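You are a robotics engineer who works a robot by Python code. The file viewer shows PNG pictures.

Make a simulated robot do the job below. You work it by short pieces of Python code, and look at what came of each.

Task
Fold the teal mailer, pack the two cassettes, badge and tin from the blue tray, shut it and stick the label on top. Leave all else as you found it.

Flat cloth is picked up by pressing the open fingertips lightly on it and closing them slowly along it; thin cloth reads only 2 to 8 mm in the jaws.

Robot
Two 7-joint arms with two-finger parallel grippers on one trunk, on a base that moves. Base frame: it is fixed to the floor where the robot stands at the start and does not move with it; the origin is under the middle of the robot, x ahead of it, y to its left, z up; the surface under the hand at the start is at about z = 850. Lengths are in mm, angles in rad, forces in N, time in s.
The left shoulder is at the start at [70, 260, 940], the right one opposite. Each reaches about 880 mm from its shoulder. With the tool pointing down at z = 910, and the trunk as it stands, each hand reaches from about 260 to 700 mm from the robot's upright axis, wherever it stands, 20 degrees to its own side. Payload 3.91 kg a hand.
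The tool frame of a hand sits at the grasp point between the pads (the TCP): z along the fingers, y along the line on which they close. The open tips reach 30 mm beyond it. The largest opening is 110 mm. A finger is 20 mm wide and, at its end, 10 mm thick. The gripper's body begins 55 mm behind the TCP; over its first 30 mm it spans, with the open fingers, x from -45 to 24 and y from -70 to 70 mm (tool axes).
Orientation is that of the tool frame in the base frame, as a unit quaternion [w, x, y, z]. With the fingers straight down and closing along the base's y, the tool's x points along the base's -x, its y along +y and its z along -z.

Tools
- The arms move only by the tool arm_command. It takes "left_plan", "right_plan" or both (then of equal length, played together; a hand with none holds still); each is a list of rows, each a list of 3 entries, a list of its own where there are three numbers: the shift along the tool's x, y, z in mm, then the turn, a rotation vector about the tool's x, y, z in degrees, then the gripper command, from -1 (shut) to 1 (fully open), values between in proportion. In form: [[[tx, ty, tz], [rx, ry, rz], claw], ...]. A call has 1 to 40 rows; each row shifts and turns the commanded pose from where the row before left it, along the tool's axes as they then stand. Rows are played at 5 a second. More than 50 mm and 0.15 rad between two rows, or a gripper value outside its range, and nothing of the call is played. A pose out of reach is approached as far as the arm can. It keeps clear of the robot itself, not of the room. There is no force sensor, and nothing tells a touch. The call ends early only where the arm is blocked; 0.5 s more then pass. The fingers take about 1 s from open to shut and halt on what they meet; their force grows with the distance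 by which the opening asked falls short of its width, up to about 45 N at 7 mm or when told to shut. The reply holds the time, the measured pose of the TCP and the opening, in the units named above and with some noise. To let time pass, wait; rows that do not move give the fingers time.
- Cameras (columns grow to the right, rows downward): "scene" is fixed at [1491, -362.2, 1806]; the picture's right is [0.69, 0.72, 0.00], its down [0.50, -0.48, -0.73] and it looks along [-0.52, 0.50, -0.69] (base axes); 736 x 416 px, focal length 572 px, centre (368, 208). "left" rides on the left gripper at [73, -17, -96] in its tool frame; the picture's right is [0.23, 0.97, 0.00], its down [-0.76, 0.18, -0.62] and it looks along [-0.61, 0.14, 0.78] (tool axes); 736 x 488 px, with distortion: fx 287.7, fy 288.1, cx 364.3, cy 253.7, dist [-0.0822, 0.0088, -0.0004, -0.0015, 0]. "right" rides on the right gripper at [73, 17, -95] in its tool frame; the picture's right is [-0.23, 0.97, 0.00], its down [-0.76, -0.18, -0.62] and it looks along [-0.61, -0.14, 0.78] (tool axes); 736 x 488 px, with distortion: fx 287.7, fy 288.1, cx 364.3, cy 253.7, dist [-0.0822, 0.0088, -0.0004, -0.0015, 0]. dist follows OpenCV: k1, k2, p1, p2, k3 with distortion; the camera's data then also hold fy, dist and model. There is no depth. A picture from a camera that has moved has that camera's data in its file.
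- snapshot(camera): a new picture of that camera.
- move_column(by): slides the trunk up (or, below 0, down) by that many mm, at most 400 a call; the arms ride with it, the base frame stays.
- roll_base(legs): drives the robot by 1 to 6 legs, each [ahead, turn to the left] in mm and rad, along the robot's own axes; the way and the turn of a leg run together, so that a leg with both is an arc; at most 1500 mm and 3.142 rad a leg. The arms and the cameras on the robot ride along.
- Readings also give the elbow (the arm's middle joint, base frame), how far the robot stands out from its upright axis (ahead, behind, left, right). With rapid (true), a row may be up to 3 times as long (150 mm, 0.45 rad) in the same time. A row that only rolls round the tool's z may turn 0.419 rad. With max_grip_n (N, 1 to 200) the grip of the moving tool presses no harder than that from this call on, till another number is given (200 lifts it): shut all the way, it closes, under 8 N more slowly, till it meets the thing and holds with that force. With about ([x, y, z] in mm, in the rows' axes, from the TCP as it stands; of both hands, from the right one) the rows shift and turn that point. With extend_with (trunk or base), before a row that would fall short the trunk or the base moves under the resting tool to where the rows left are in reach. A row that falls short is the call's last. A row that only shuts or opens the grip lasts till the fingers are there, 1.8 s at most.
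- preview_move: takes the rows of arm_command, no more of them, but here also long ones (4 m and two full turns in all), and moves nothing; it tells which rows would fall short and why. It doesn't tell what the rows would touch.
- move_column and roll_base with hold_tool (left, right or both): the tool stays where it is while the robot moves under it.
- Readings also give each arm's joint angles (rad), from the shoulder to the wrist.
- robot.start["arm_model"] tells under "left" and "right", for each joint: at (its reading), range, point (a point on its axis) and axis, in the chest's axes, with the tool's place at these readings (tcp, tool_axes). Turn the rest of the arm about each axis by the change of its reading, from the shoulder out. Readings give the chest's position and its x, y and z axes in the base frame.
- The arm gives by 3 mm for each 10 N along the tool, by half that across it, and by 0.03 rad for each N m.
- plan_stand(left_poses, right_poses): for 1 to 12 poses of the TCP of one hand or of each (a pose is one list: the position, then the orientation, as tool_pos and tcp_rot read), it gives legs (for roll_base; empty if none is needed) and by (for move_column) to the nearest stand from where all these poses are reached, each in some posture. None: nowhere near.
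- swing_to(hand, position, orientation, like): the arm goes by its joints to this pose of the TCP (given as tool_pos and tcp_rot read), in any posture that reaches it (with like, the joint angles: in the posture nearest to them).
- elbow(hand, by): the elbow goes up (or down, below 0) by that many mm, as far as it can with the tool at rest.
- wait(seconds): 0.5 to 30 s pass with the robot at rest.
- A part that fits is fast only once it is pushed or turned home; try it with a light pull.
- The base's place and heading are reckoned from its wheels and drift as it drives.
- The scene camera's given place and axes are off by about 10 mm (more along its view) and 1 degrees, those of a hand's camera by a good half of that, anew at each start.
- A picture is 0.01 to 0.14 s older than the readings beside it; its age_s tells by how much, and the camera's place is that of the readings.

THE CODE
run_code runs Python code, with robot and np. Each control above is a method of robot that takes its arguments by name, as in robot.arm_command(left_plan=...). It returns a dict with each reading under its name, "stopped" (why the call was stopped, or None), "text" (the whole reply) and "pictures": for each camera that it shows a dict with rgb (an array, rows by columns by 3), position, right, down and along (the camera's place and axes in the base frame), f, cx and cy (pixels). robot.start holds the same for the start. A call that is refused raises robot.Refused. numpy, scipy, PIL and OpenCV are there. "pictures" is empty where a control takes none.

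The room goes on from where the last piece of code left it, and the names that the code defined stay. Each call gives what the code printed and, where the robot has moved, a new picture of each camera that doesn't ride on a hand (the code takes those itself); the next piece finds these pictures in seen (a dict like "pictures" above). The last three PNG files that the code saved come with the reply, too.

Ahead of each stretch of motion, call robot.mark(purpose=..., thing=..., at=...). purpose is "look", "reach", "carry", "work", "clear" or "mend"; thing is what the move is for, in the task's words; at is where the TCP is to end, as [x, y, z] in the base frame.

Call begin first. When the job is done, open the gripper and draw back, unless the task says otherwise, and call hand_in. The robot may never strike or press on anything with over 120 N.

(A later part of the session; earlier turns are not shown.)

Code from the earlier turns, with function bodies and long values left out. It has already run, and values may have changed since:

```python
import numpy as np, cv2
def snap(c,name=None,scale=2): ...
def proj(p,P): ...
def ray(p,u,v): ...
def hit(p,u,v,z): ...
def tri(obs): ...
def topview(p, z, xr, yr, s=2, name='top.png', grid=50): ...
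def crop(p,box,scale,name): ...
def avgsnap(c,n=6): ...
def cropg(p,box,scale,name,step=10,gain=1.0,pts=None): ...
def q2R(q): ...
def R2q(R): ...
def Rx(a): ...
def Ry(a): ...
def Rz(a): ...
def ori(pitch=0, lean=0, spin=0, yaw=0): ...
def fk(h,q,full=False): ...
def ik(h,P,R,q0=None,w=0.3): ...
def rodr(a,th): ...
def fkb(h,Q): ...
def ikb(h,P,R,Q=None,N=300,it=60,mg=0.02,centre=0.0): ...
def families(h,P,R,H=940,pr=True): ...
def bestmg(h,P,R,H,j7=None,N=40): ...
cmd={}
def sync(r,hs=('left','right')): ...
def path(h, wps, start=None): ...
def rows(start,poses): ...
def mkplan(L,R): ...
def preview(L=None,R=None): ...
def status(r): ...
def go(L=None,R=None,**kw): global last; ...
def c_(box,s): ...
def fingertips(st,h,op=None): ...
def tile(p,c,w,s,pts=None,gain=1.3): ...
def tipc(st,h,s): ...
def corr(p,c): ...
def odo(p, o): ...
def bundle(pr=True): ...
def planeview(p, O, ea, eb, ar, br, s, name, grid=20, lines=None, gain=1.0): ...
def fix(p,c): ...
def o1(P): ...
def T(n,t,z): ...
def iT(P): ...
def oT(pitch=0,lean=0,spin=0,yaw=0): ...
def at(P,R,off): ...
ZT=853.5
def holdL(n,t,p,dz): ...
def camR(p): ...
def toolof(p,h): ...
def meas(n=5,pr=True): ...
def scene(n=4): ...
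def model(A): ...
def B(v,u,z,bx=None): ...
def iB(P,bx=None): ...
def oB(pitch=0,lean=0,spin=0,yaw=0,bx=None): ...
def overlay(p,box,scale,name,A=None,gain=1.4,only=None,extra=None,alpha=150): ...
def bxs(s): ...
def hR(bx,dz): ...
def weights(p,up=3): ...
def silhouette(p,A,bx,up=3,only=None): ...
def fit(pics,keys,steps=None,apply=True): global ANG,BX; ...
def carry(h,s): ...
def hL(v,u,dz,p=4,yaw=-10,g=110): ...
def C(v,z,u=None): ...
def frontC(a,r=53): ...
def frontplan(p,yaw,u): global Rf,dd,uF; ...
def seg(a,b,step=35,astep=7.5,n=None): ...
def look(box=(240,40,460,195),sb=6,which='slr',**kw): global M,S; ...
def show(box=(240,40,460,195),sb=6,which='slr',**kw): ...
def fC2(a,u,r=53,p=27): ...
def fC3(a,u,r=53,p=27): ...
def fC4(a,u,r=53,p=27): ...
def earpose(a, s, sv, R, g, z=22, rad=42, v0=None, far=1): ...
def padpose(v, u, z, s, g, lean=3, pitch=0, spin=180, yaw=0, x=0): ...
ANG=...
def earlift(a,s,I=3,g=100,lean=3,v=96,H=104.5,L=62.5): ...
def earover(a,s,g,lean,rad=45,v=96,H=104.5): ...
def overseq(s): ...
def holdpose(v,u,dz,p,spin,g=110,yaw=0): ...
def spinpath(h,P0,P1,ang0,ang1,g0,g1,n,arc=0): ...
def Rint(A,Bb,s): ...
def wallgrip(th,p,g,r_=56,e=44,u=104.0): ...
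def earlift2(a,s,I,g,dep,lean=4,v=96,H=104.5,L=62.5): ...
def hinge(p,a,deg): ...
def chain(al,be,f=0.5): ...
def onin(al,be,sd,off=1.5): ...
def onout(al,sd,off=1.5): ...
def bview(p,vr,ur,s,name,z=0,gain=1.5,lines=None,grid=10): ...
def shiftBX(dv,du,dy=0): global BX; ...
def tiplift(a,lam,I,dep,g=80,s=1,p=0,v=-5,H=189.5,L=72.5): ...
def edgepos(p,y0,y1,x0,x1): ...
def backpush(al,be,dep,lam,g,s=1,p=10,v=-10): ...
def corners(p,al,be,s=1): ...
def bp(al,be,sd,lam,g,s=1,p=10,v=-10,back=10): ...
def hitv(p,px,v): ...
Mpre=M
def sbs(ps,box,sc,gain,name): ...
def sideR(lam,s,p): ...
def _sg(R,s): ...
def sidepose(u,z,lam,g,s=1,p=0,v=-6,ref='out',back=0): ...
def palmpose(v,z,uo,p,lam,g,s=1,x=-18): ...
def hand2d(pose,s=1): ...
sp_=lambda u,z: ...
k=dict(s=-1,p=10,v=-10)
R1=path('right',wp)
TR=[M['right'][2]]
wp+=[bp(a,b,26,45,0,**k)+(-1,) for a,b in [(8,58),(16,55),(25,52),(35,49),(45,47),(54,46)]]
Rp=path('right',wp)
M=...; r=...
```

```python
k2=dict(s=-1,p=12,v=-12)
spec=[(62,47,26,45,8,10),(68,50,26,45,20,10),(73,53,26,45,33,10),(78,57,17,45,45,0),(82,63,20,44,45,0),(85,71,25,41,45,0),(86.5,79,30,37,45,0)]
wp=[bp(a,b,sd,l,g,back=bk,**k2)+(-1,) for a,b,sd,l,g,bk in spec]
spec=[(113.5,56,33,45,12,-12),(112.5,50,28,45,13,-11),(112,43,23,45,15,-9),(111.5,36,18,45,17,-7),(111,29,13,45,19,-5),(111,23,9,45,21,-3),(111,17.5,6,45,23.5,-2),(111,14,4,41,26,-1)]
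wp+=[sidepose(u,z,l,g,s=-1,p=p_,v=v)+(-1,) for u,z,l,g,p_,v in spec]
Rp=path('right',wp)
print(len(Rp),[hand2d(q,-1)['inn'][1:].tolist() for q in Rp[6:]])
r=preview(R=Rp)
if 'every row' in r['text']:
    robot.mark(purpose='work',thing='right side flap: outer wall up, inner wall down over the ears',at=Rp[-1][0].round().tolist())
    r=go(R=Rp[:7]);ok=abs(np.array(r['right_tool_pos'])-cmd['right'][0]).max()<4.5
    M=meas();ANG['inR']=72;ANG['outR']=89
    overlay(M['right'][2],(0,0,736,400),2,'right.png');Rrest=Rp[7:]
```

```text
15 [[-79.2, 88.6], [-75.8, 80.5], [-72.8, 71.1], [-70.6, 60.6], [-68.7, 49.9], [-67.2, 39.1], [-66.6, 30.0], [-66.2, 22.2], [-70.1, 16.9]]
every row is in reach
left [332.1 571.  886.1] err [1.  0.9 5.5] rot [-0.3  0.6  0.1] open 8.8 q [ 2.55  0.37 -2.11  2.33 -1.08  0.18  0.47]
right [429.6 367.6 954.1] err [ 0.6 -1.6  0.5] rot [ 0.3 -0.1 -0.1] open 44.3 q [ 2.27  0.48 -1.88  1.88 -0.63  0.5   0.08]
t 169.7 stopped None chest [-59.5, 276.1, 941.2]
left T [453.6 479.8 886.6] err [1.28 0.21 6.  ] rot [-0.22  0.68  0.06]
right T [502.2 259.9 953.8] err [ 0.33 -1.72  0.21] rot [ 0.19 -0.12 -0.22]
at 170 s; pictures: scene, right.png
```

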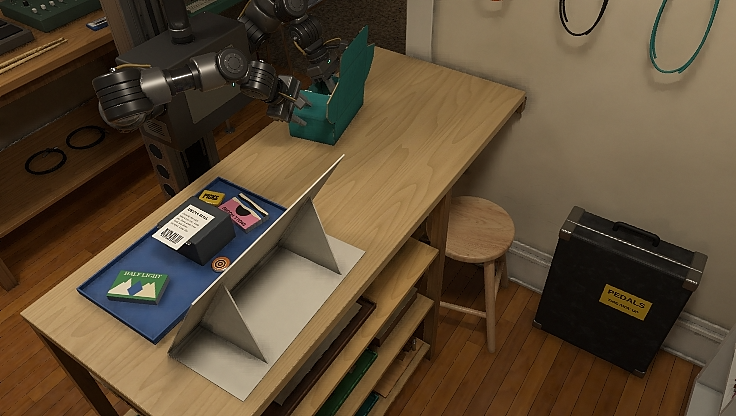

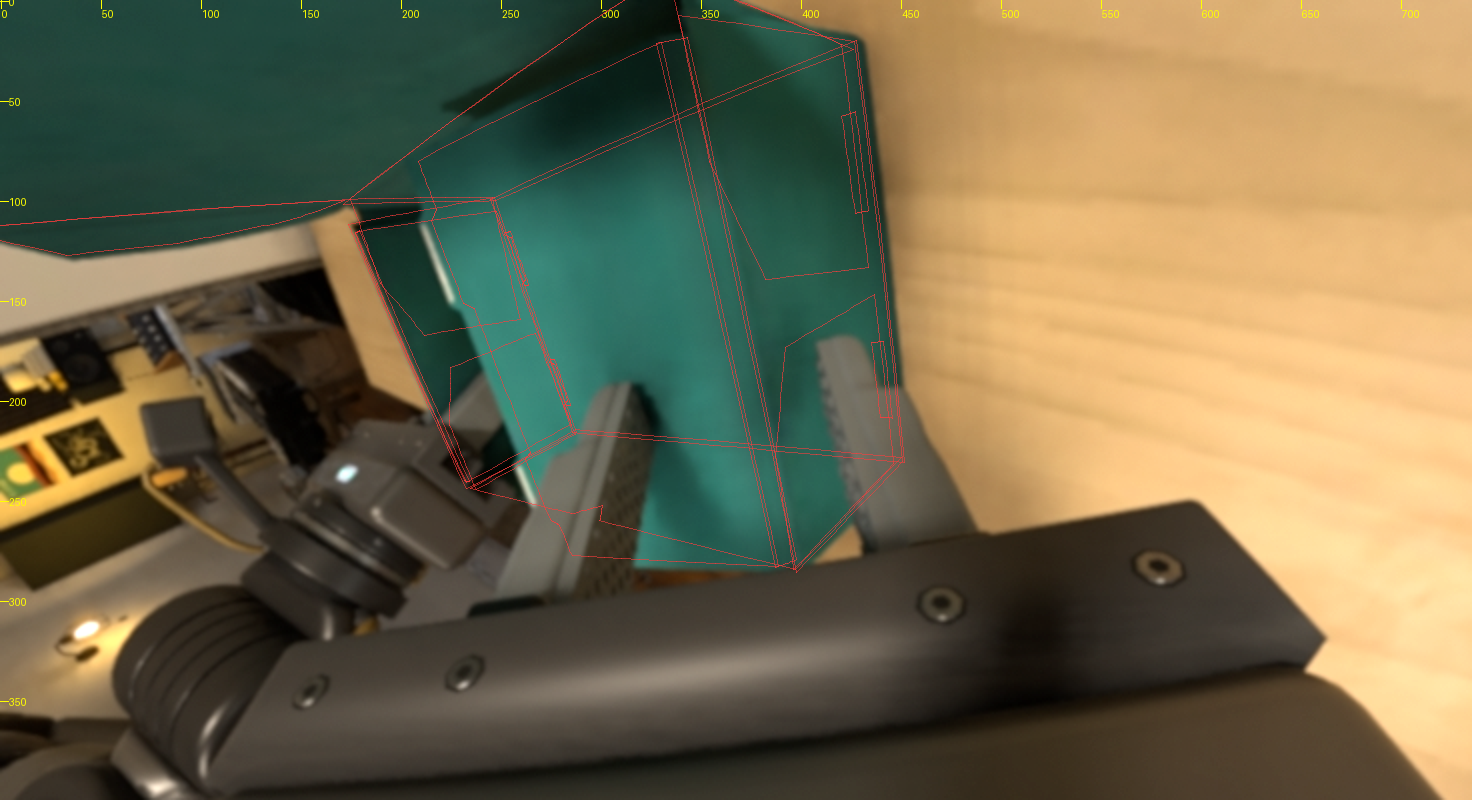

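```python
r=go(R=Rrest)
S=scene();M=meas();print(hand2d((M['right'][0],M['right'][1],r['right_opening']),-1));ANG['inR']=154;ANG['outR']=88
overlay(M['right'][2],(0,0,736,400),2,'right.png');overlay(M['left'][2],(400,100,736,400),3,'left.png',gain=2.5)
```

```text
left [332.1 571.  886.1] err [1.  0.9 5.5] rot [-0.4  0.6  0. ] open 8.8 q [ 2.55  0.37 -2.11  2.33 -1.08  0.18  0.47]
right [421.8 391.2 901.3] err [-0.1 -0.4  1.1] rot [ 0.3  0.  -0.1] open 40.9 q [ 2.45  0.08 -2.01  1.95 -0.89  0.22  0.17]
t 171.9 stopped None chest [-59.6, 276.5, 941.2]
left T [453.7 479.8 886.6] err [1.37 0.25 6.01] rot [-0.29  0.67  0.11]
right T [500.5 284.8 899.6] err [ 0.38 -0.21 -0.61] rot [ 0.11 -0.11 -0.09]
{'out': array([ -10.6, -111.2,   13.4]), 'inn': array([-10.6, -70.4,  16.3]), 'cam': array([  37.4, -100.9,  155. ]), 'body': array([-79.4, -25.2,  80.6])}
at 172 s; pictures: scene, right.png, left.png
```

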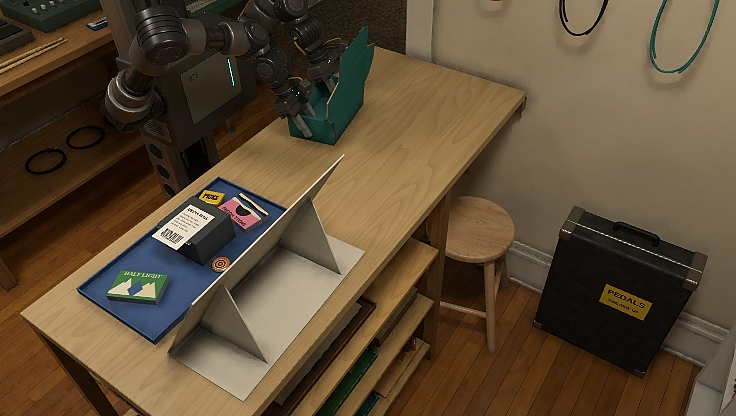

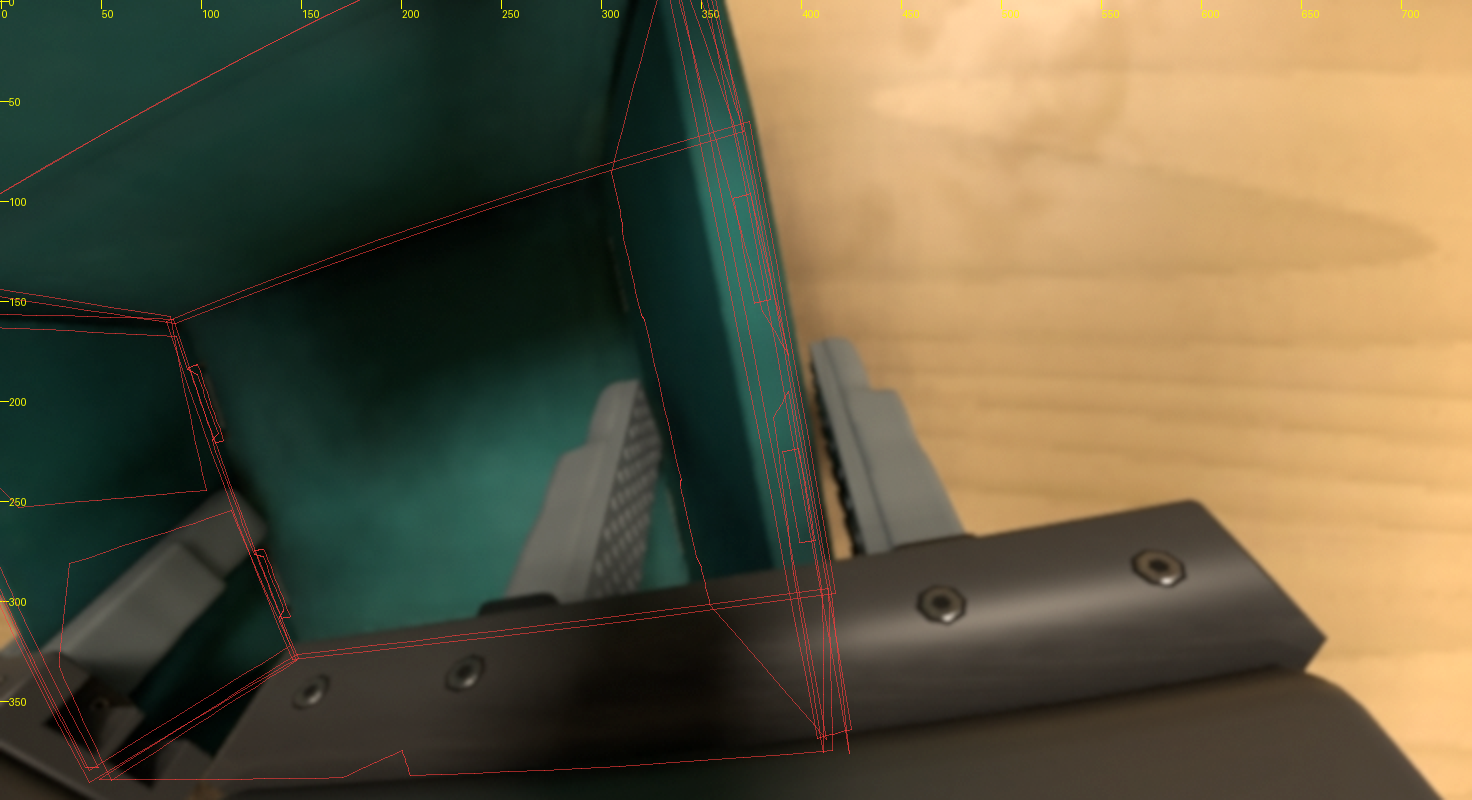

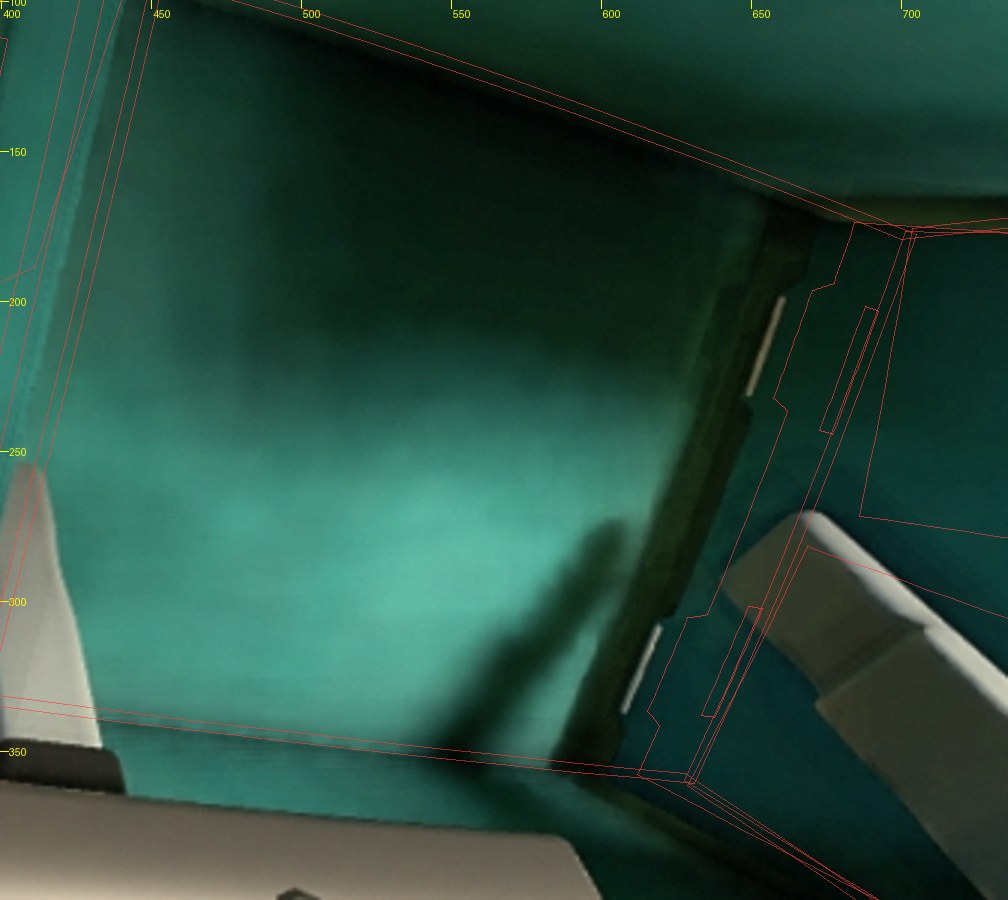

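```python
sr=lambda u,z,l,g:sidepose(u,z,l,g,s=-1,p=26,v=-1)
Rp=path('right',[sr(110.7,13,3,35)+(-1,),sr(110.5,12,2,29)+(-1,)])
robot.mark(purpose='work',thing='right inner wall: press it out against the ears',at=sr(110.5,11,0,14)[0].round().tolist())
r=go(R=Rp)
e=np.array(r['right_tool_pos'])-cmd['right'][0]
if np.abs(e).max()<3 and r['right_opening']<30:
    r=go(R=path('right',[sr(110.3,11.5,1,22)+(-1,),sr(110.3,11,0,15)+(-1,)]))
M=meas();print(hand2d((M['right'][0],M['right'][1],r['right_opening']),-1))
cropg(M['right'][2],(250,0,450,300),4,'right.png',20,2.2);cropg(M['left'][2],(590,160,736,380),5,'left.png',20,3.5);Lb=M['left'][2]
```

```text
left [332.1 571.  886.1] err [1.  0.9 5.5] rot [-0.3  0.6  0.1] open 8.8 q [ 2.55  0.37 -2.11  2.33 -1.08  0.18  0.47]
right [422.8 388.1 897.8] err [-1.   0.5  0.5] rot [ 0.3  0.1 -0.1] open 28.8 q [ 2.45  0.06 -2.02  1.96 -0.91  0.22  0.16]
t 173.0 stopped None chest [-59.5, 276.5, 941.2]
left [332.1 571.2 886.1] err [1.  1.1 5.5] rot [-0.3  0.4  0. ] open 8.8 q [ 2.55  0.37 -2.11  2.33 -1.08  0.18  0.47]
right [425.  384.2 897.3] err [-1.3  1.7  1.5] rot [ 0.9  0.2 -0. ] open 16.9 q [ 2.46  0.06 -2.02  1.95 -0.92  0.23  0.15]
t 173.9 stopped None chest [-59.8, 276.5, 941.3]
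left T [453.7 479.9 886.6] err [1.31 0.34 6.02] rot [-0.3   0.67  0.15]
right T [500.4 277.  897.8] err [-1.84  1.83  1.97] rot [ 0.8  -0.02  0.01]
{'out': array([ -12.3, -108.6,   12.9]), 'inn': array([-12.3, -91.7,  13.1]), 'cam': array([  35.6, -102.1,  153.5]), 'body': array([-81.2, -31. ,  74.8])}
at 174 s; pictures: scene, right.png, left.png
```

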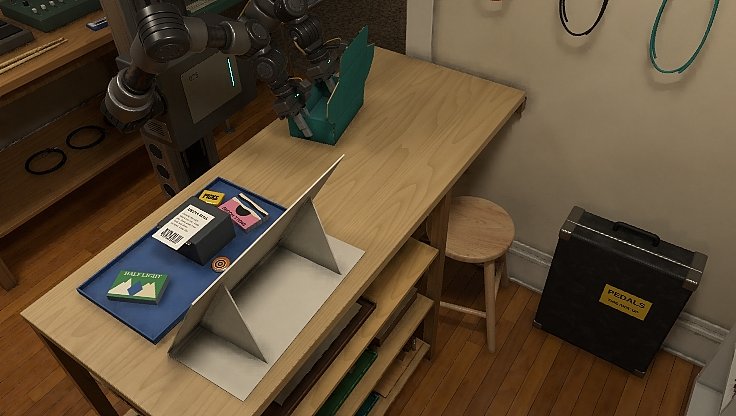

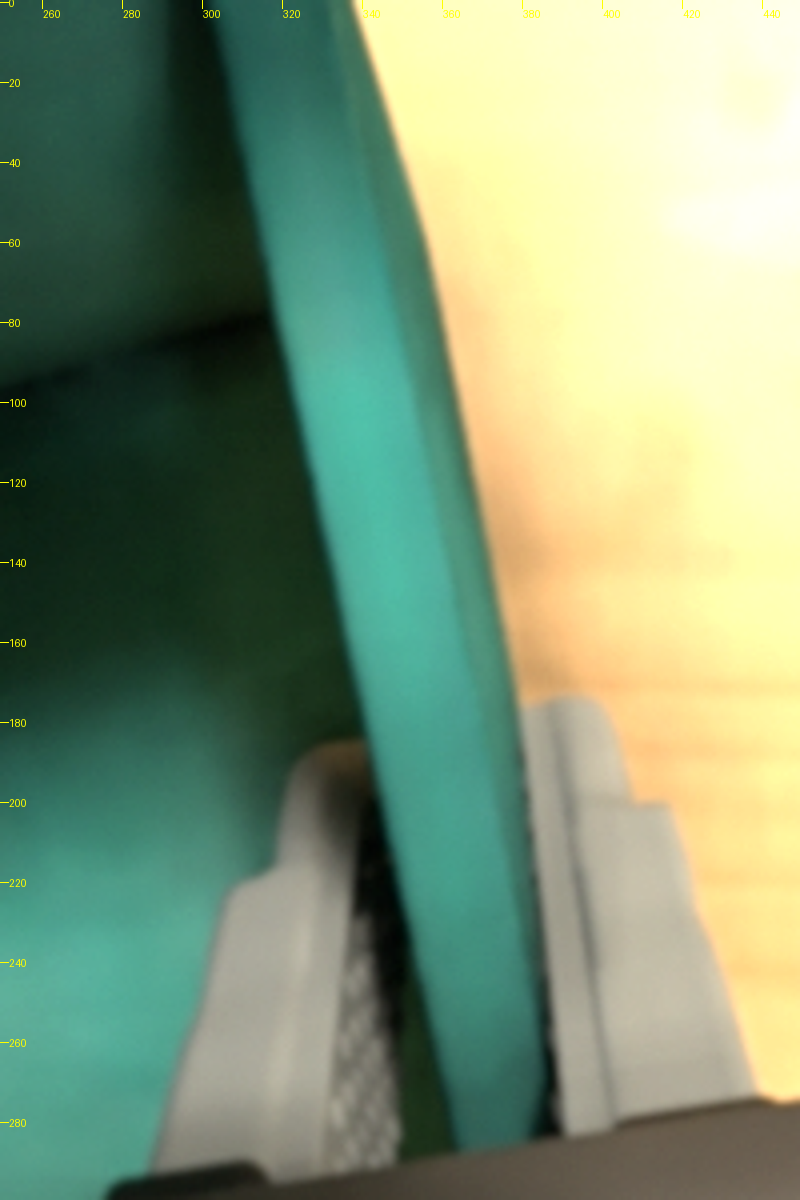

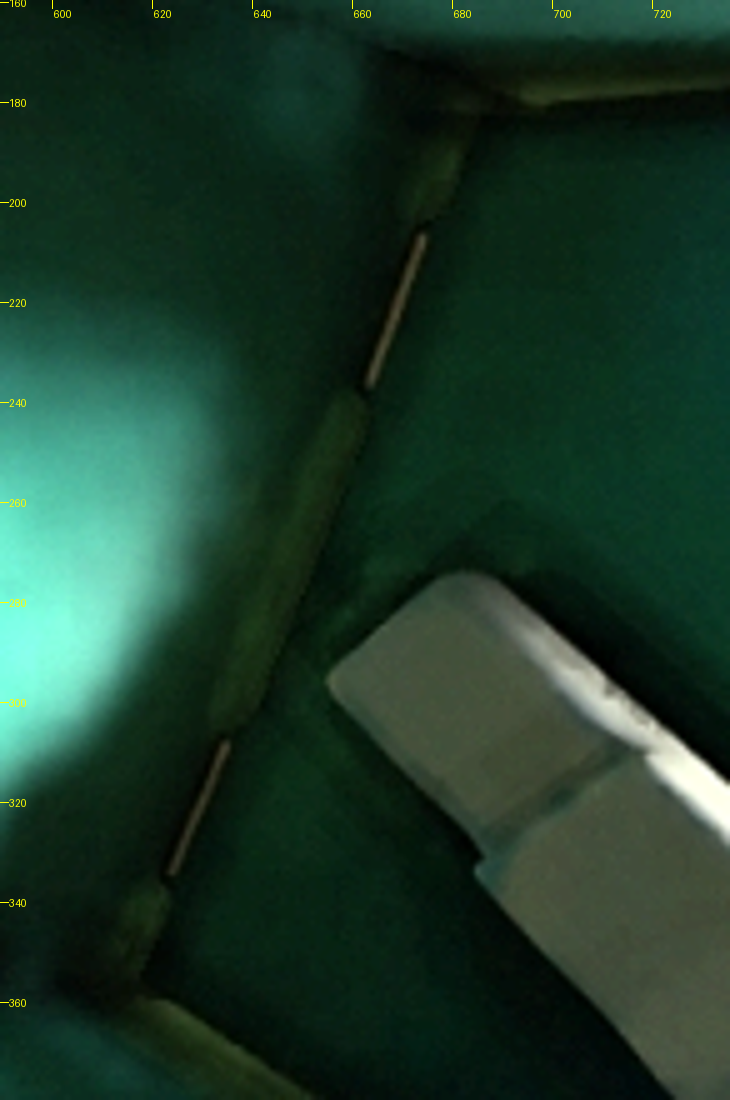

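```python
p=M['left'][2];print('cam',iB(p['position']).round(1))
for px in [(674.3,206.5),(663.3,237),(634.7,308),(623.7,334.5),(684,183),(663,243),(643,298),(618,358)]:
    print(px,[iB(hit(p,*px,ZT+z)).round(1).tolist() for z in (0,1,3,5)])
q=M['left'][2];p0=Mpre['left'][2]
print(proj(p,np.array([B(v,-99,0) for v in (49,21,-21,-49)])).round(1))
S=scene();show(box=(270,60,370,160),sb=10,gain=2.0,which='s')
```

```text
cam [  9.5 125.3 145.9]
(674.3, 206.5) [[43.4, -88.3, 0.0], [43.2, -86.8, 1.0], [42.7, -83.9, 3.0], [42.3, -80.9, 5.0]]
(663.3, 237) [[23.1, -88.4, 0.0], [23.0, -86.9, 1.0], [22.9, -84.0, 3.0], [22.7, -81.0, 5.0]]
(634.7, 308) [[-27.1, -88.1, 0.0], [-26.9, -86.6, 1.0], [-26.4, -83.7, 3.0], [-25.8, -80.7, 5.0]]
(623.7, 334.5) [[-47.2, -88.5, 0.0], [-46.8, -87.0, 1.0], [-46.0, -84.1, 3.0], [-45.3, -81.1, 5.0]]
(684, 183) [[59.0, -89.6, 0.0], [58.7, -88.1, 1.0], [58.0, -85.2, 3.0], [57.3, -82.2, 5.0]]
(663, 243) [[19.4, -90.1, 0.0], [19.3, -88.7, 1.0], [19.2, -85.7, 3.0], [19.1, -82.7, 5.0]]
(643, 298) [[-19.2, -91.8, 0.0], [-19.0, -90.4, 1.0], [-18.6, -87.4, 3.0], [-18.2, -84.4, 5.0]]
(618, 358) [[-65.6, -93.1, 0.0], [-65.0, -91.6, 1.0], [-64.0, -88.6, 3.0], [-63.0, -85.6, 5.0]]
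[[687.9 201.8]
 [672.6 243.1]
 [649.  301.7]
 [633.2 338.1]]
at 174 s; pictures: c1.png
```

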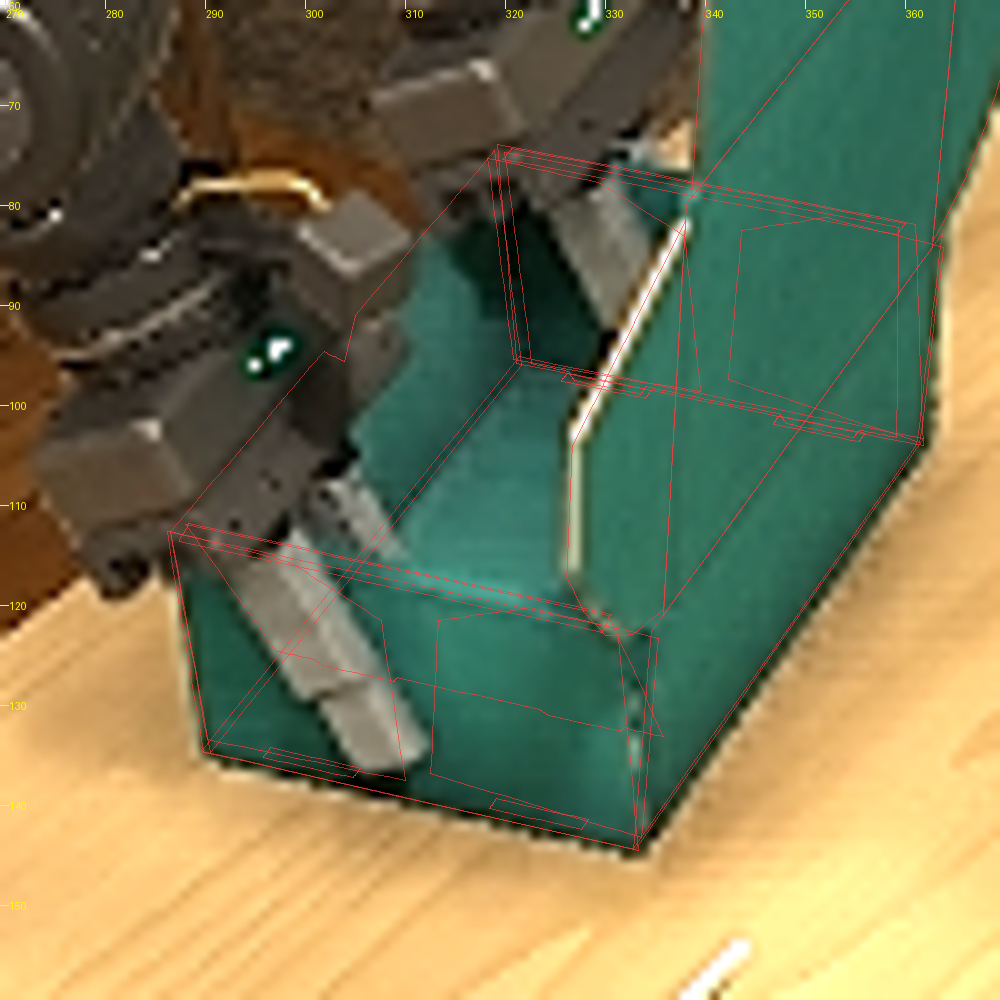

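```python
Rp=path('right',[sr(114,12.3,0,19)+(-1,),sr(118,12.3,0,19)+(-1,),sr(121.5,11,0,19)+(-1,)])
r=go(R=Rp);print([k_ for k_ in r.keys()][18:])
M=meas();print(hand2d((M['right'][0],M['right'][1],r['right_opening']),-1))
cropg(M['right'][2],(250,0,450,300),4,'right.png',20,2.2);sbs([Lb,M['left'][2]],(600,170,736,370),5,3.5,'left.png');Lb=M['left'][2]
```

```text
left [333.5 568.8 886.3] err [ 2.4 -1.3  5.7] rot [-0.3  0.4  0. ] open 8.8 q [ 2.55  0.36 -2.1   2.33 -1.08  0.19  0.47]
right [427.9 375.9 897.5] err [-2.4  1.7  1.7] rot [0.6 0.4 0.5] open 20.4 q [ 2.46  0.08 -2.03  1.96 -0.92  0.23  0.13]
t 175.1 stopped None chest [-59.3, 276.8, 941.0]
['chest axes', 'pictures']
left T [454.1 478.7 885.6] err [ 1.77 -0.87  5.02] rot [-0.3   0.67 -0.02]
right T [502.6 269.  897. ] err [-1.66  2.78  1.11] rot [0.69 0.32 0.3 ]
{'out': array([ -12.1, -118.7,   12. ]), 'inn': array([-12.2, -98.3,  12.2]), 'cam': array([  36.6, -110.1,  152.4]), 'body': array([-81. , -39.7,  74.3])}
at 175 s; pictures: scene, right.png, left.png
```

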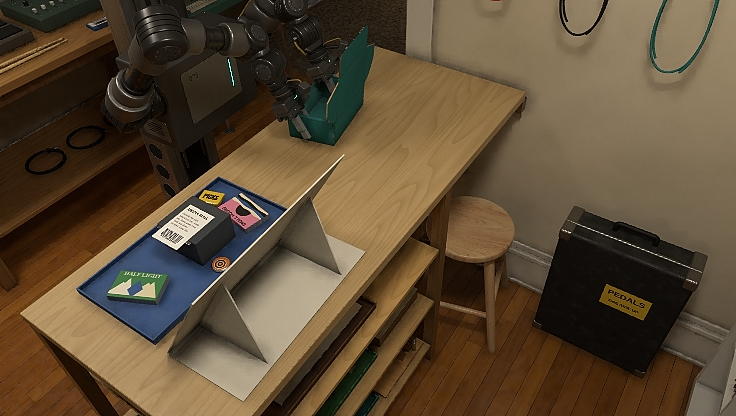

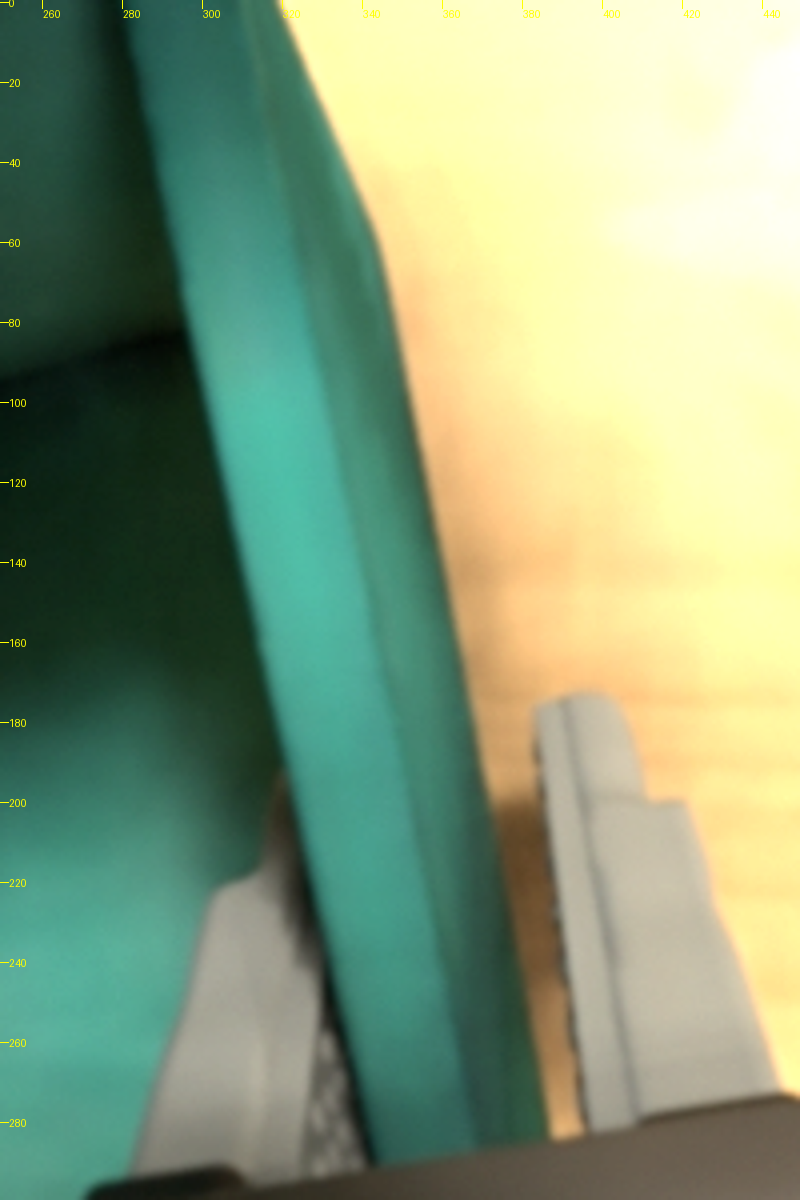

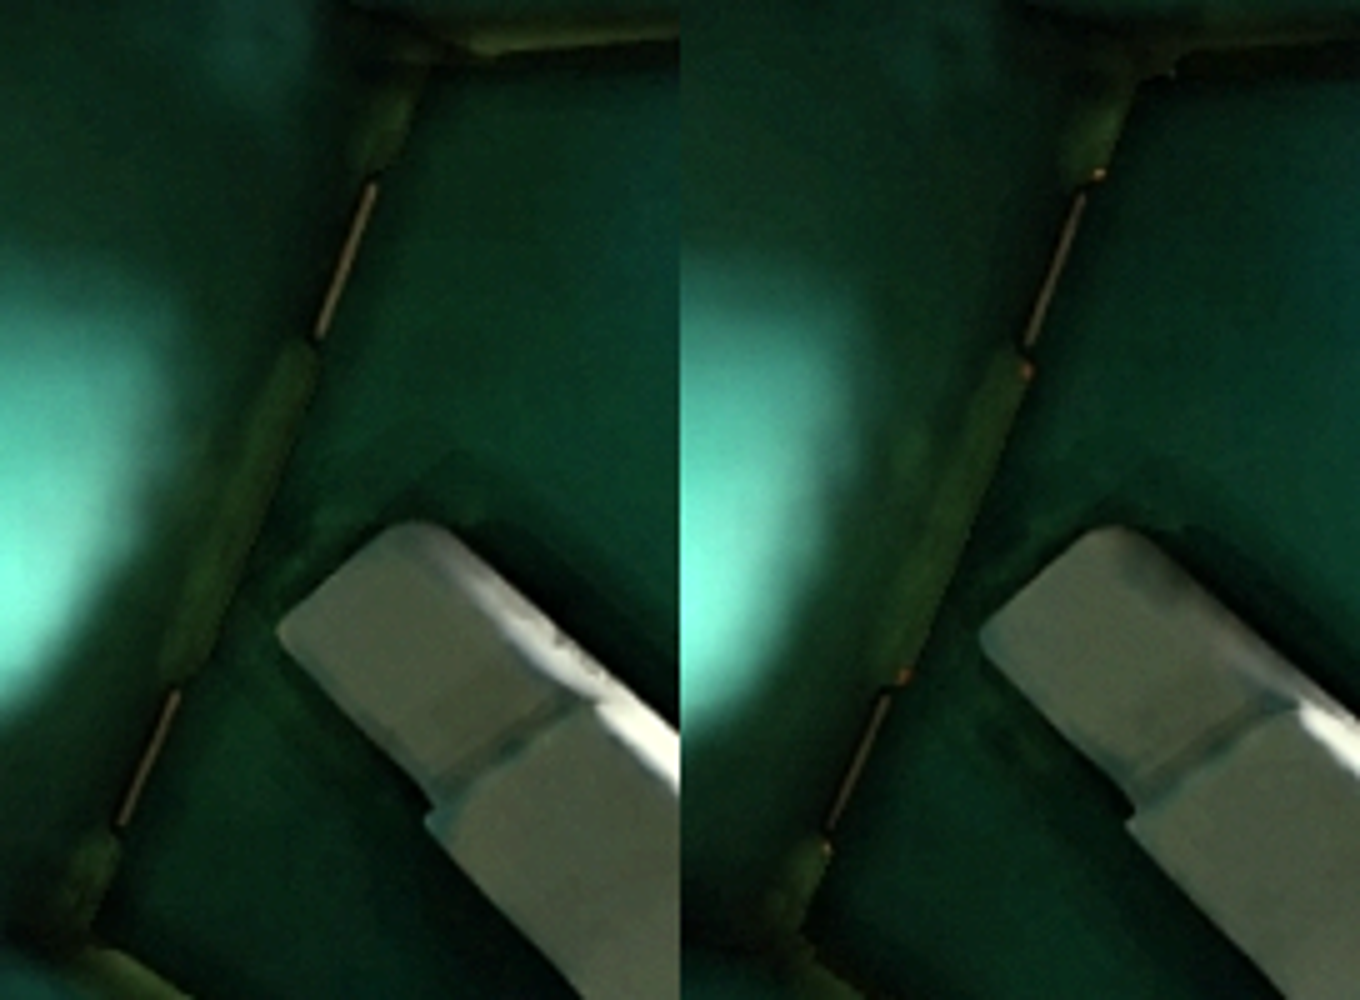

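```python
Rp=path('right',[sr(121.7,14.3,0,19)+(-2,)])
r=go(R=Rp);print([k_ for k_ in r.keys()][18:])
M=meas();print(hand2d((M['right'][0],M['right'][1],r['right_opening']),-1))
sbs([Lb,M['left'][2]],(600,170,736,370),5,3.5,'left.png');Lb=M['left'][2]
```

```text
left [333.4 568.9 886.3] err [ 2.3 -1.2  5.7] rot [-0.6  0.4 -0. ] open 8.8 q [ 2.55  0.37 -2.1   2.33 -1.08  0.18  0.47]
right [428.4 376.5 897.4] err [-1.9  2.5 -1.7] rot [0.5 0.4 0.3] open 20.1 q [ 2.46  0.08 -2.03  1.96 -0.92  0.23  0.13]
t 175.9 stopped None chest [-59.1, 276.8, 941.0]
['chest axes', 'pictures']
left T [454.8 477.6 885.9] err [ 2.41 -1.92  5.29] rot [-0.57  0.59 -0.1 ]
right T [504.  268.6 898.6] err [-0.26  2.57 -0.5 ] rot [0.53 0.16 0.33]
{'out': array([ -10.7, -119.4,   13.7]), 'inn': array([-10.8, -99.3,  13.9]), 'cam': array([  37.7, -110.4,  154.2]), 'body': array([-79.8, -40.3,  75.6])}
at 176 s; pictures: scene, left.png
```

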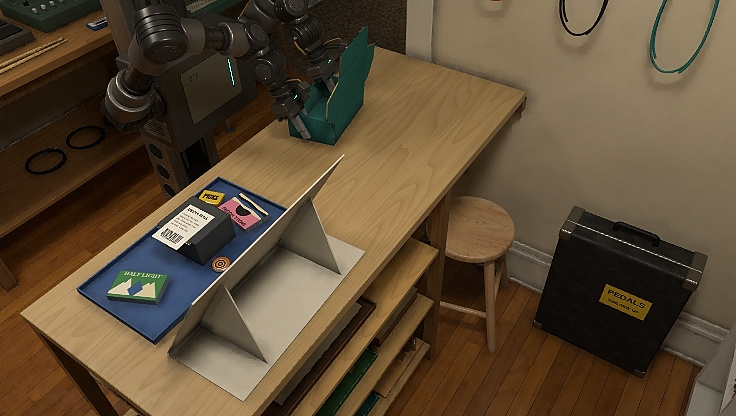

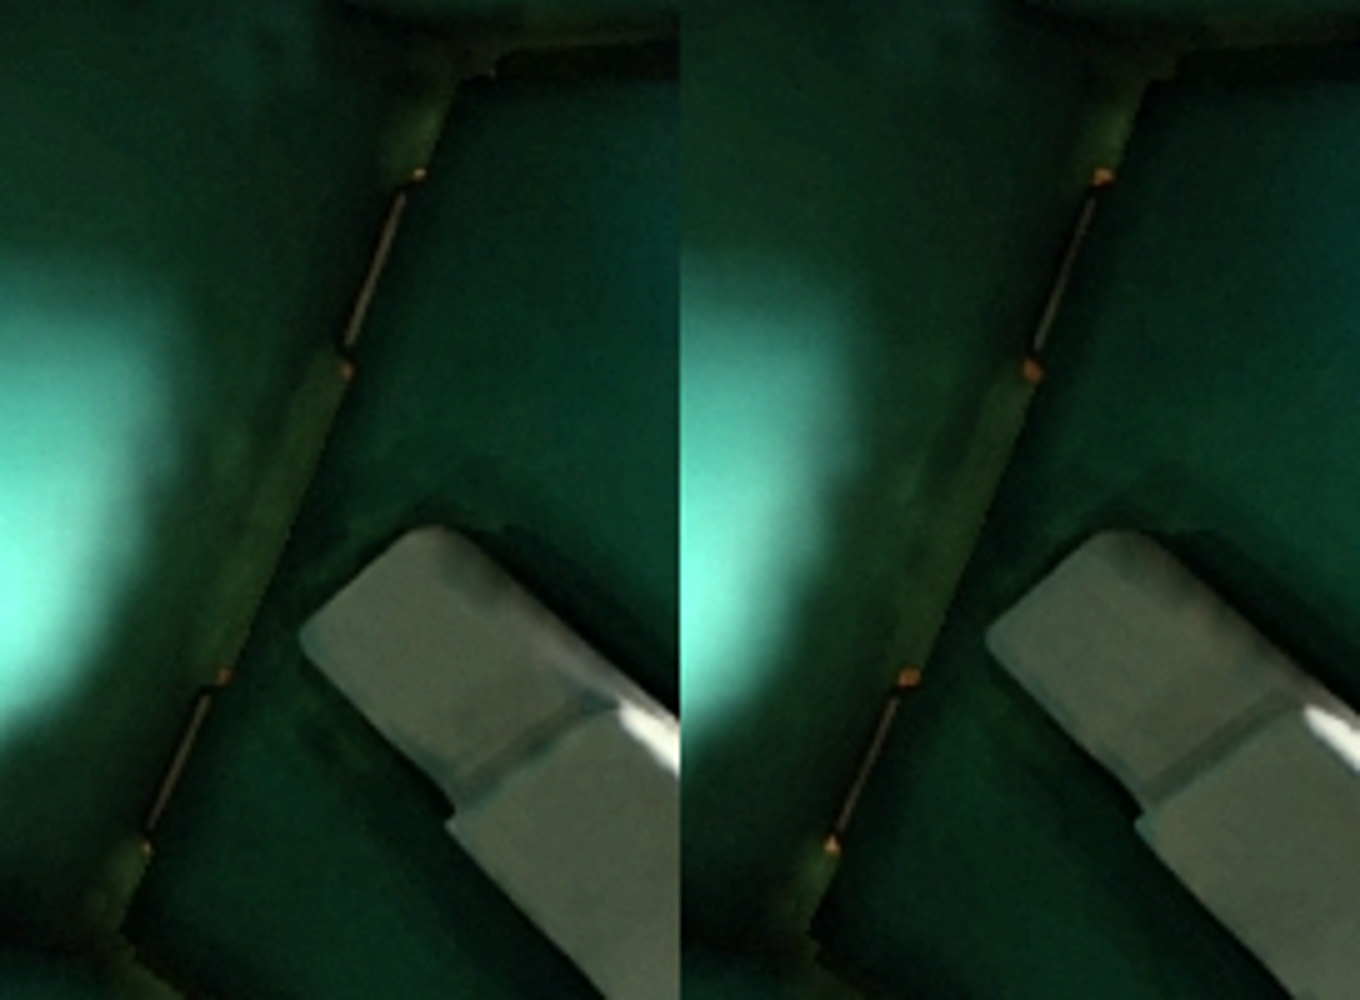

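```python
Rp=path('right',[sr(114.5,13.3,0,12)+(-1,),sr(108,13.3,0,4)+(-1,),(None,None,4,-1)])
r=go(R=Rp);print([k_ for k_ in r.keys()][18:])
M=meas();print(hand2d((M['right'][0],M['right'][1],r['right_opening']),-1))
sbs([Lb,M['left'][2]],(600,170,736,370),5,3.5,'left.png');Lb=M['left'][2]
cropg(M['right'][2],(250,0,450,300),4,'right.png',20,2.2)
```

```text
left [332.6 568.8 886.3] err [ 1.5 -1.3  5.7] rot [-0.6  0.4 -0. ] open 8.8 q [ 2.55  0.37 -2.1   2.33 -1.08  0.18  0.47]
right [427.8 379.3 898.1] err [ 0.1 -0.3 -0. ] rot [-0.1  0.1 -0. ] open 8.8 q [ 2.46  0.06 -2.02  1.95 -0.93  0.24  0.13]
t 176.8 stopped None chest [-58.8, 277.1, 940.1]
['chest axes', 'pictures']
left T [452.7 478.4 886.4] err [ 0.38 -1.19  5.83] rot [-0.43  0.56  0.07]
right T [502.4 271.4 897.4] err [-0.6  -0.67 -0.77] rot [-0.11  0.07 -0.09]
{'out': array([ -11.8, -111. ,   12.5]), 'inn': array([ -11.8, -102.2,   12.5]), 'cam': array([  36.8, -106.4,  152.8]), 'body': array([-80.3, -36.4,  73.6])}
at 177 s; pictures: scene, left.png, right.png
```

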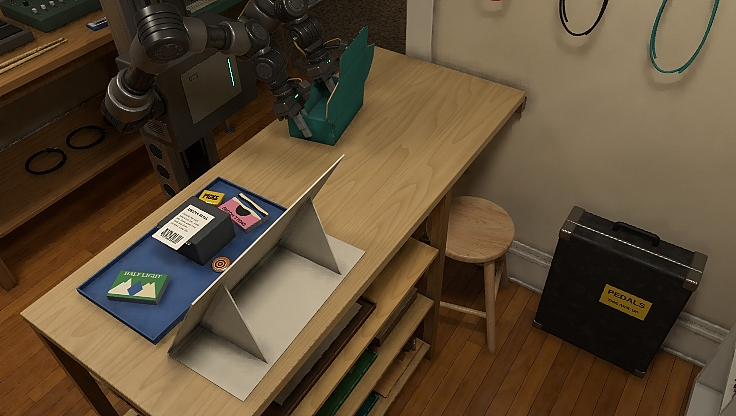

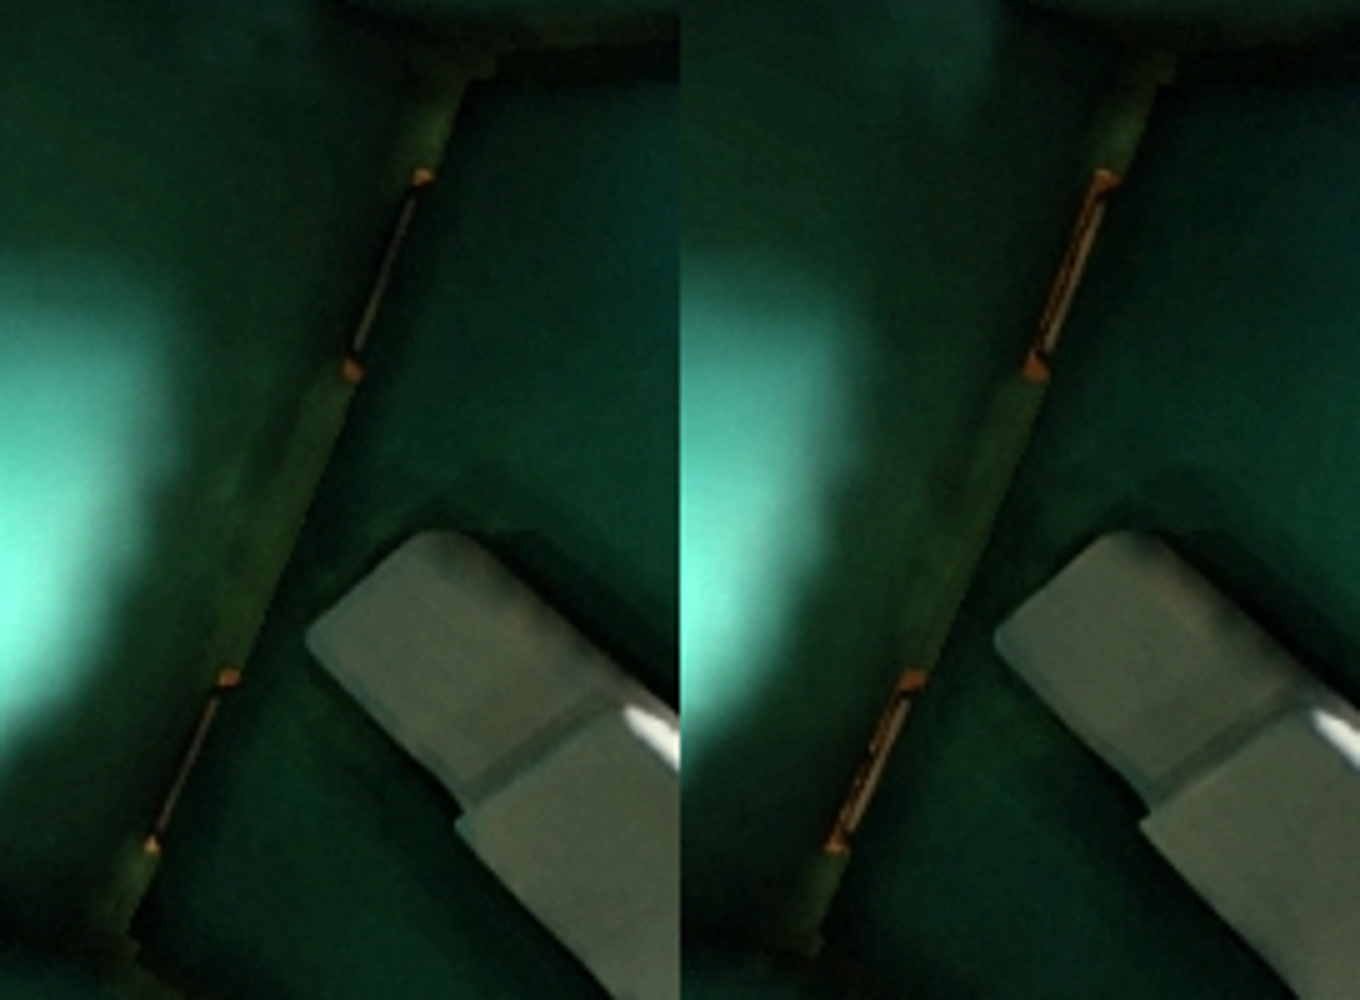

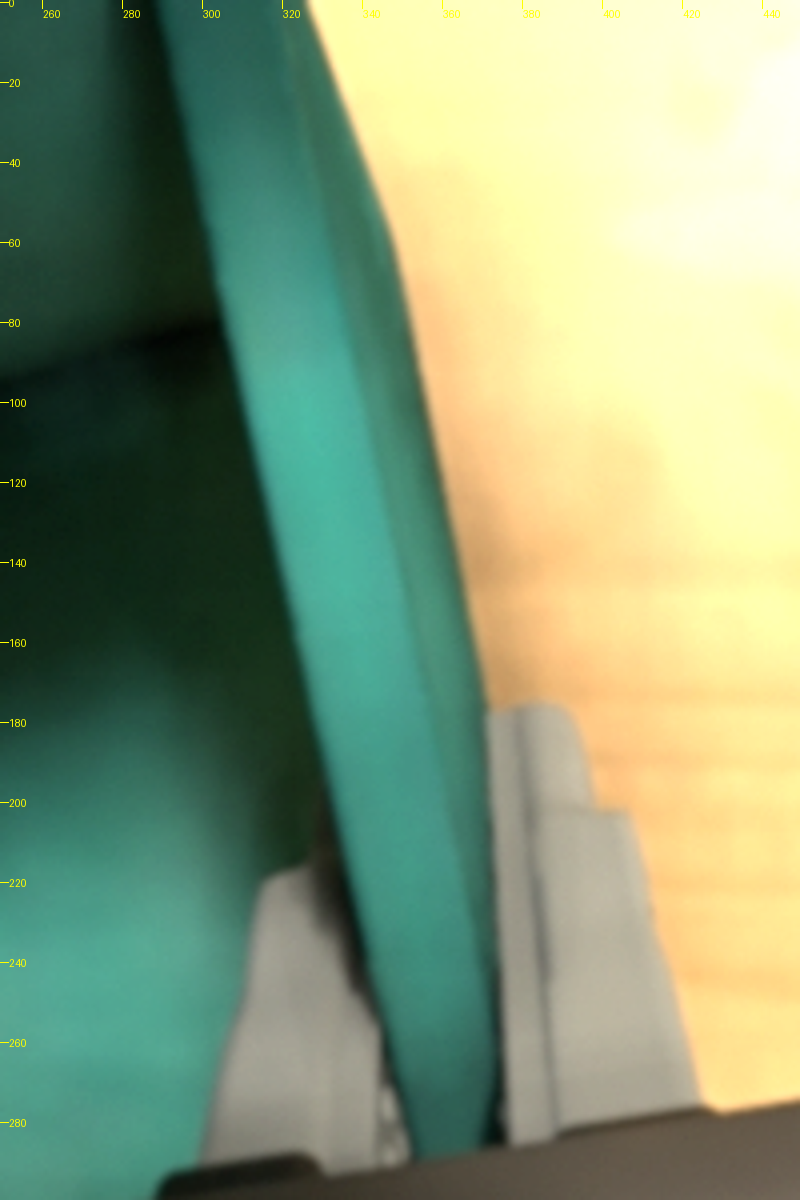

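```python
Rp=path('right',[sr(110,9,0,4)+(-1,),sr(112,5,0,4)+(-1,),sr(119,1,0,13)+(-1,),sr(119,-7,0,13)+(-3,)])
robot.mark(purpose='work',thing='right inner wall: press its tabs into the slots',at=Rp[-1][0].round().tolist())
r=go(R=Rp);print(r['text'][-200:])
M=meas();print(hand2d((M['right'][0],M['right'][1],r['right_opening']),-1))
sbs([Lb,M['left'][2]],(600,170,736,370),5,3.5,'left.png');Lb=M['left'][2]
cropg(M['right'][2],(0,100,300,400),4,'right.png',20,3.0)
```

```text
left [332.6 568.7 886.3] err [ 1.5 -1.4  5.7] rot [-0.5  0.4  0.1] open 8.8 q [ 2.55  0.36 -2.1   2.32 -1.08  0.19  0.47]
right [426.3 378.4 886.8] err [-4.2  4.6  9. ] rot [-0.2  0.6  0.2] open 13.7 q [ 2.45  0.06 -2.05  1.97 -0.91  0.22  0.14]
t 178.3 stopped None chest [-60.3, 277.2, 940.5]
 heading: [-63.1, 278.1, 0.25]
stands out: [540.0, 284.0, 447.0, 332.0]
chest position: [-60.3, 277.2, 940.5]
chest axes: [[0.9696, 0.2447, 0.002], [-0.2447, 0.9696, -0.0001], [-0.0019, -0.0004, 1.0]]
left T [454.7 477.9 888. ] err [ 2.34 -1.66  7.4 ] rot [-0.32  0.59  0.13]
right T [503.7 268.5 887.5] err [-0.65  2.79  9.67] rot [-0.08  0.57 -0.02]
{'out': array([ -11.4, -116.5,    2.6]), 'inn': array([ -11.3, -102.8,    2.6]), 'cam': array([  38.4, -109.7,  142.5]), 'body': array([-79.4, -39.6,  64.4])}
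at 178 s; pictures: scene, left.png, right.png
```

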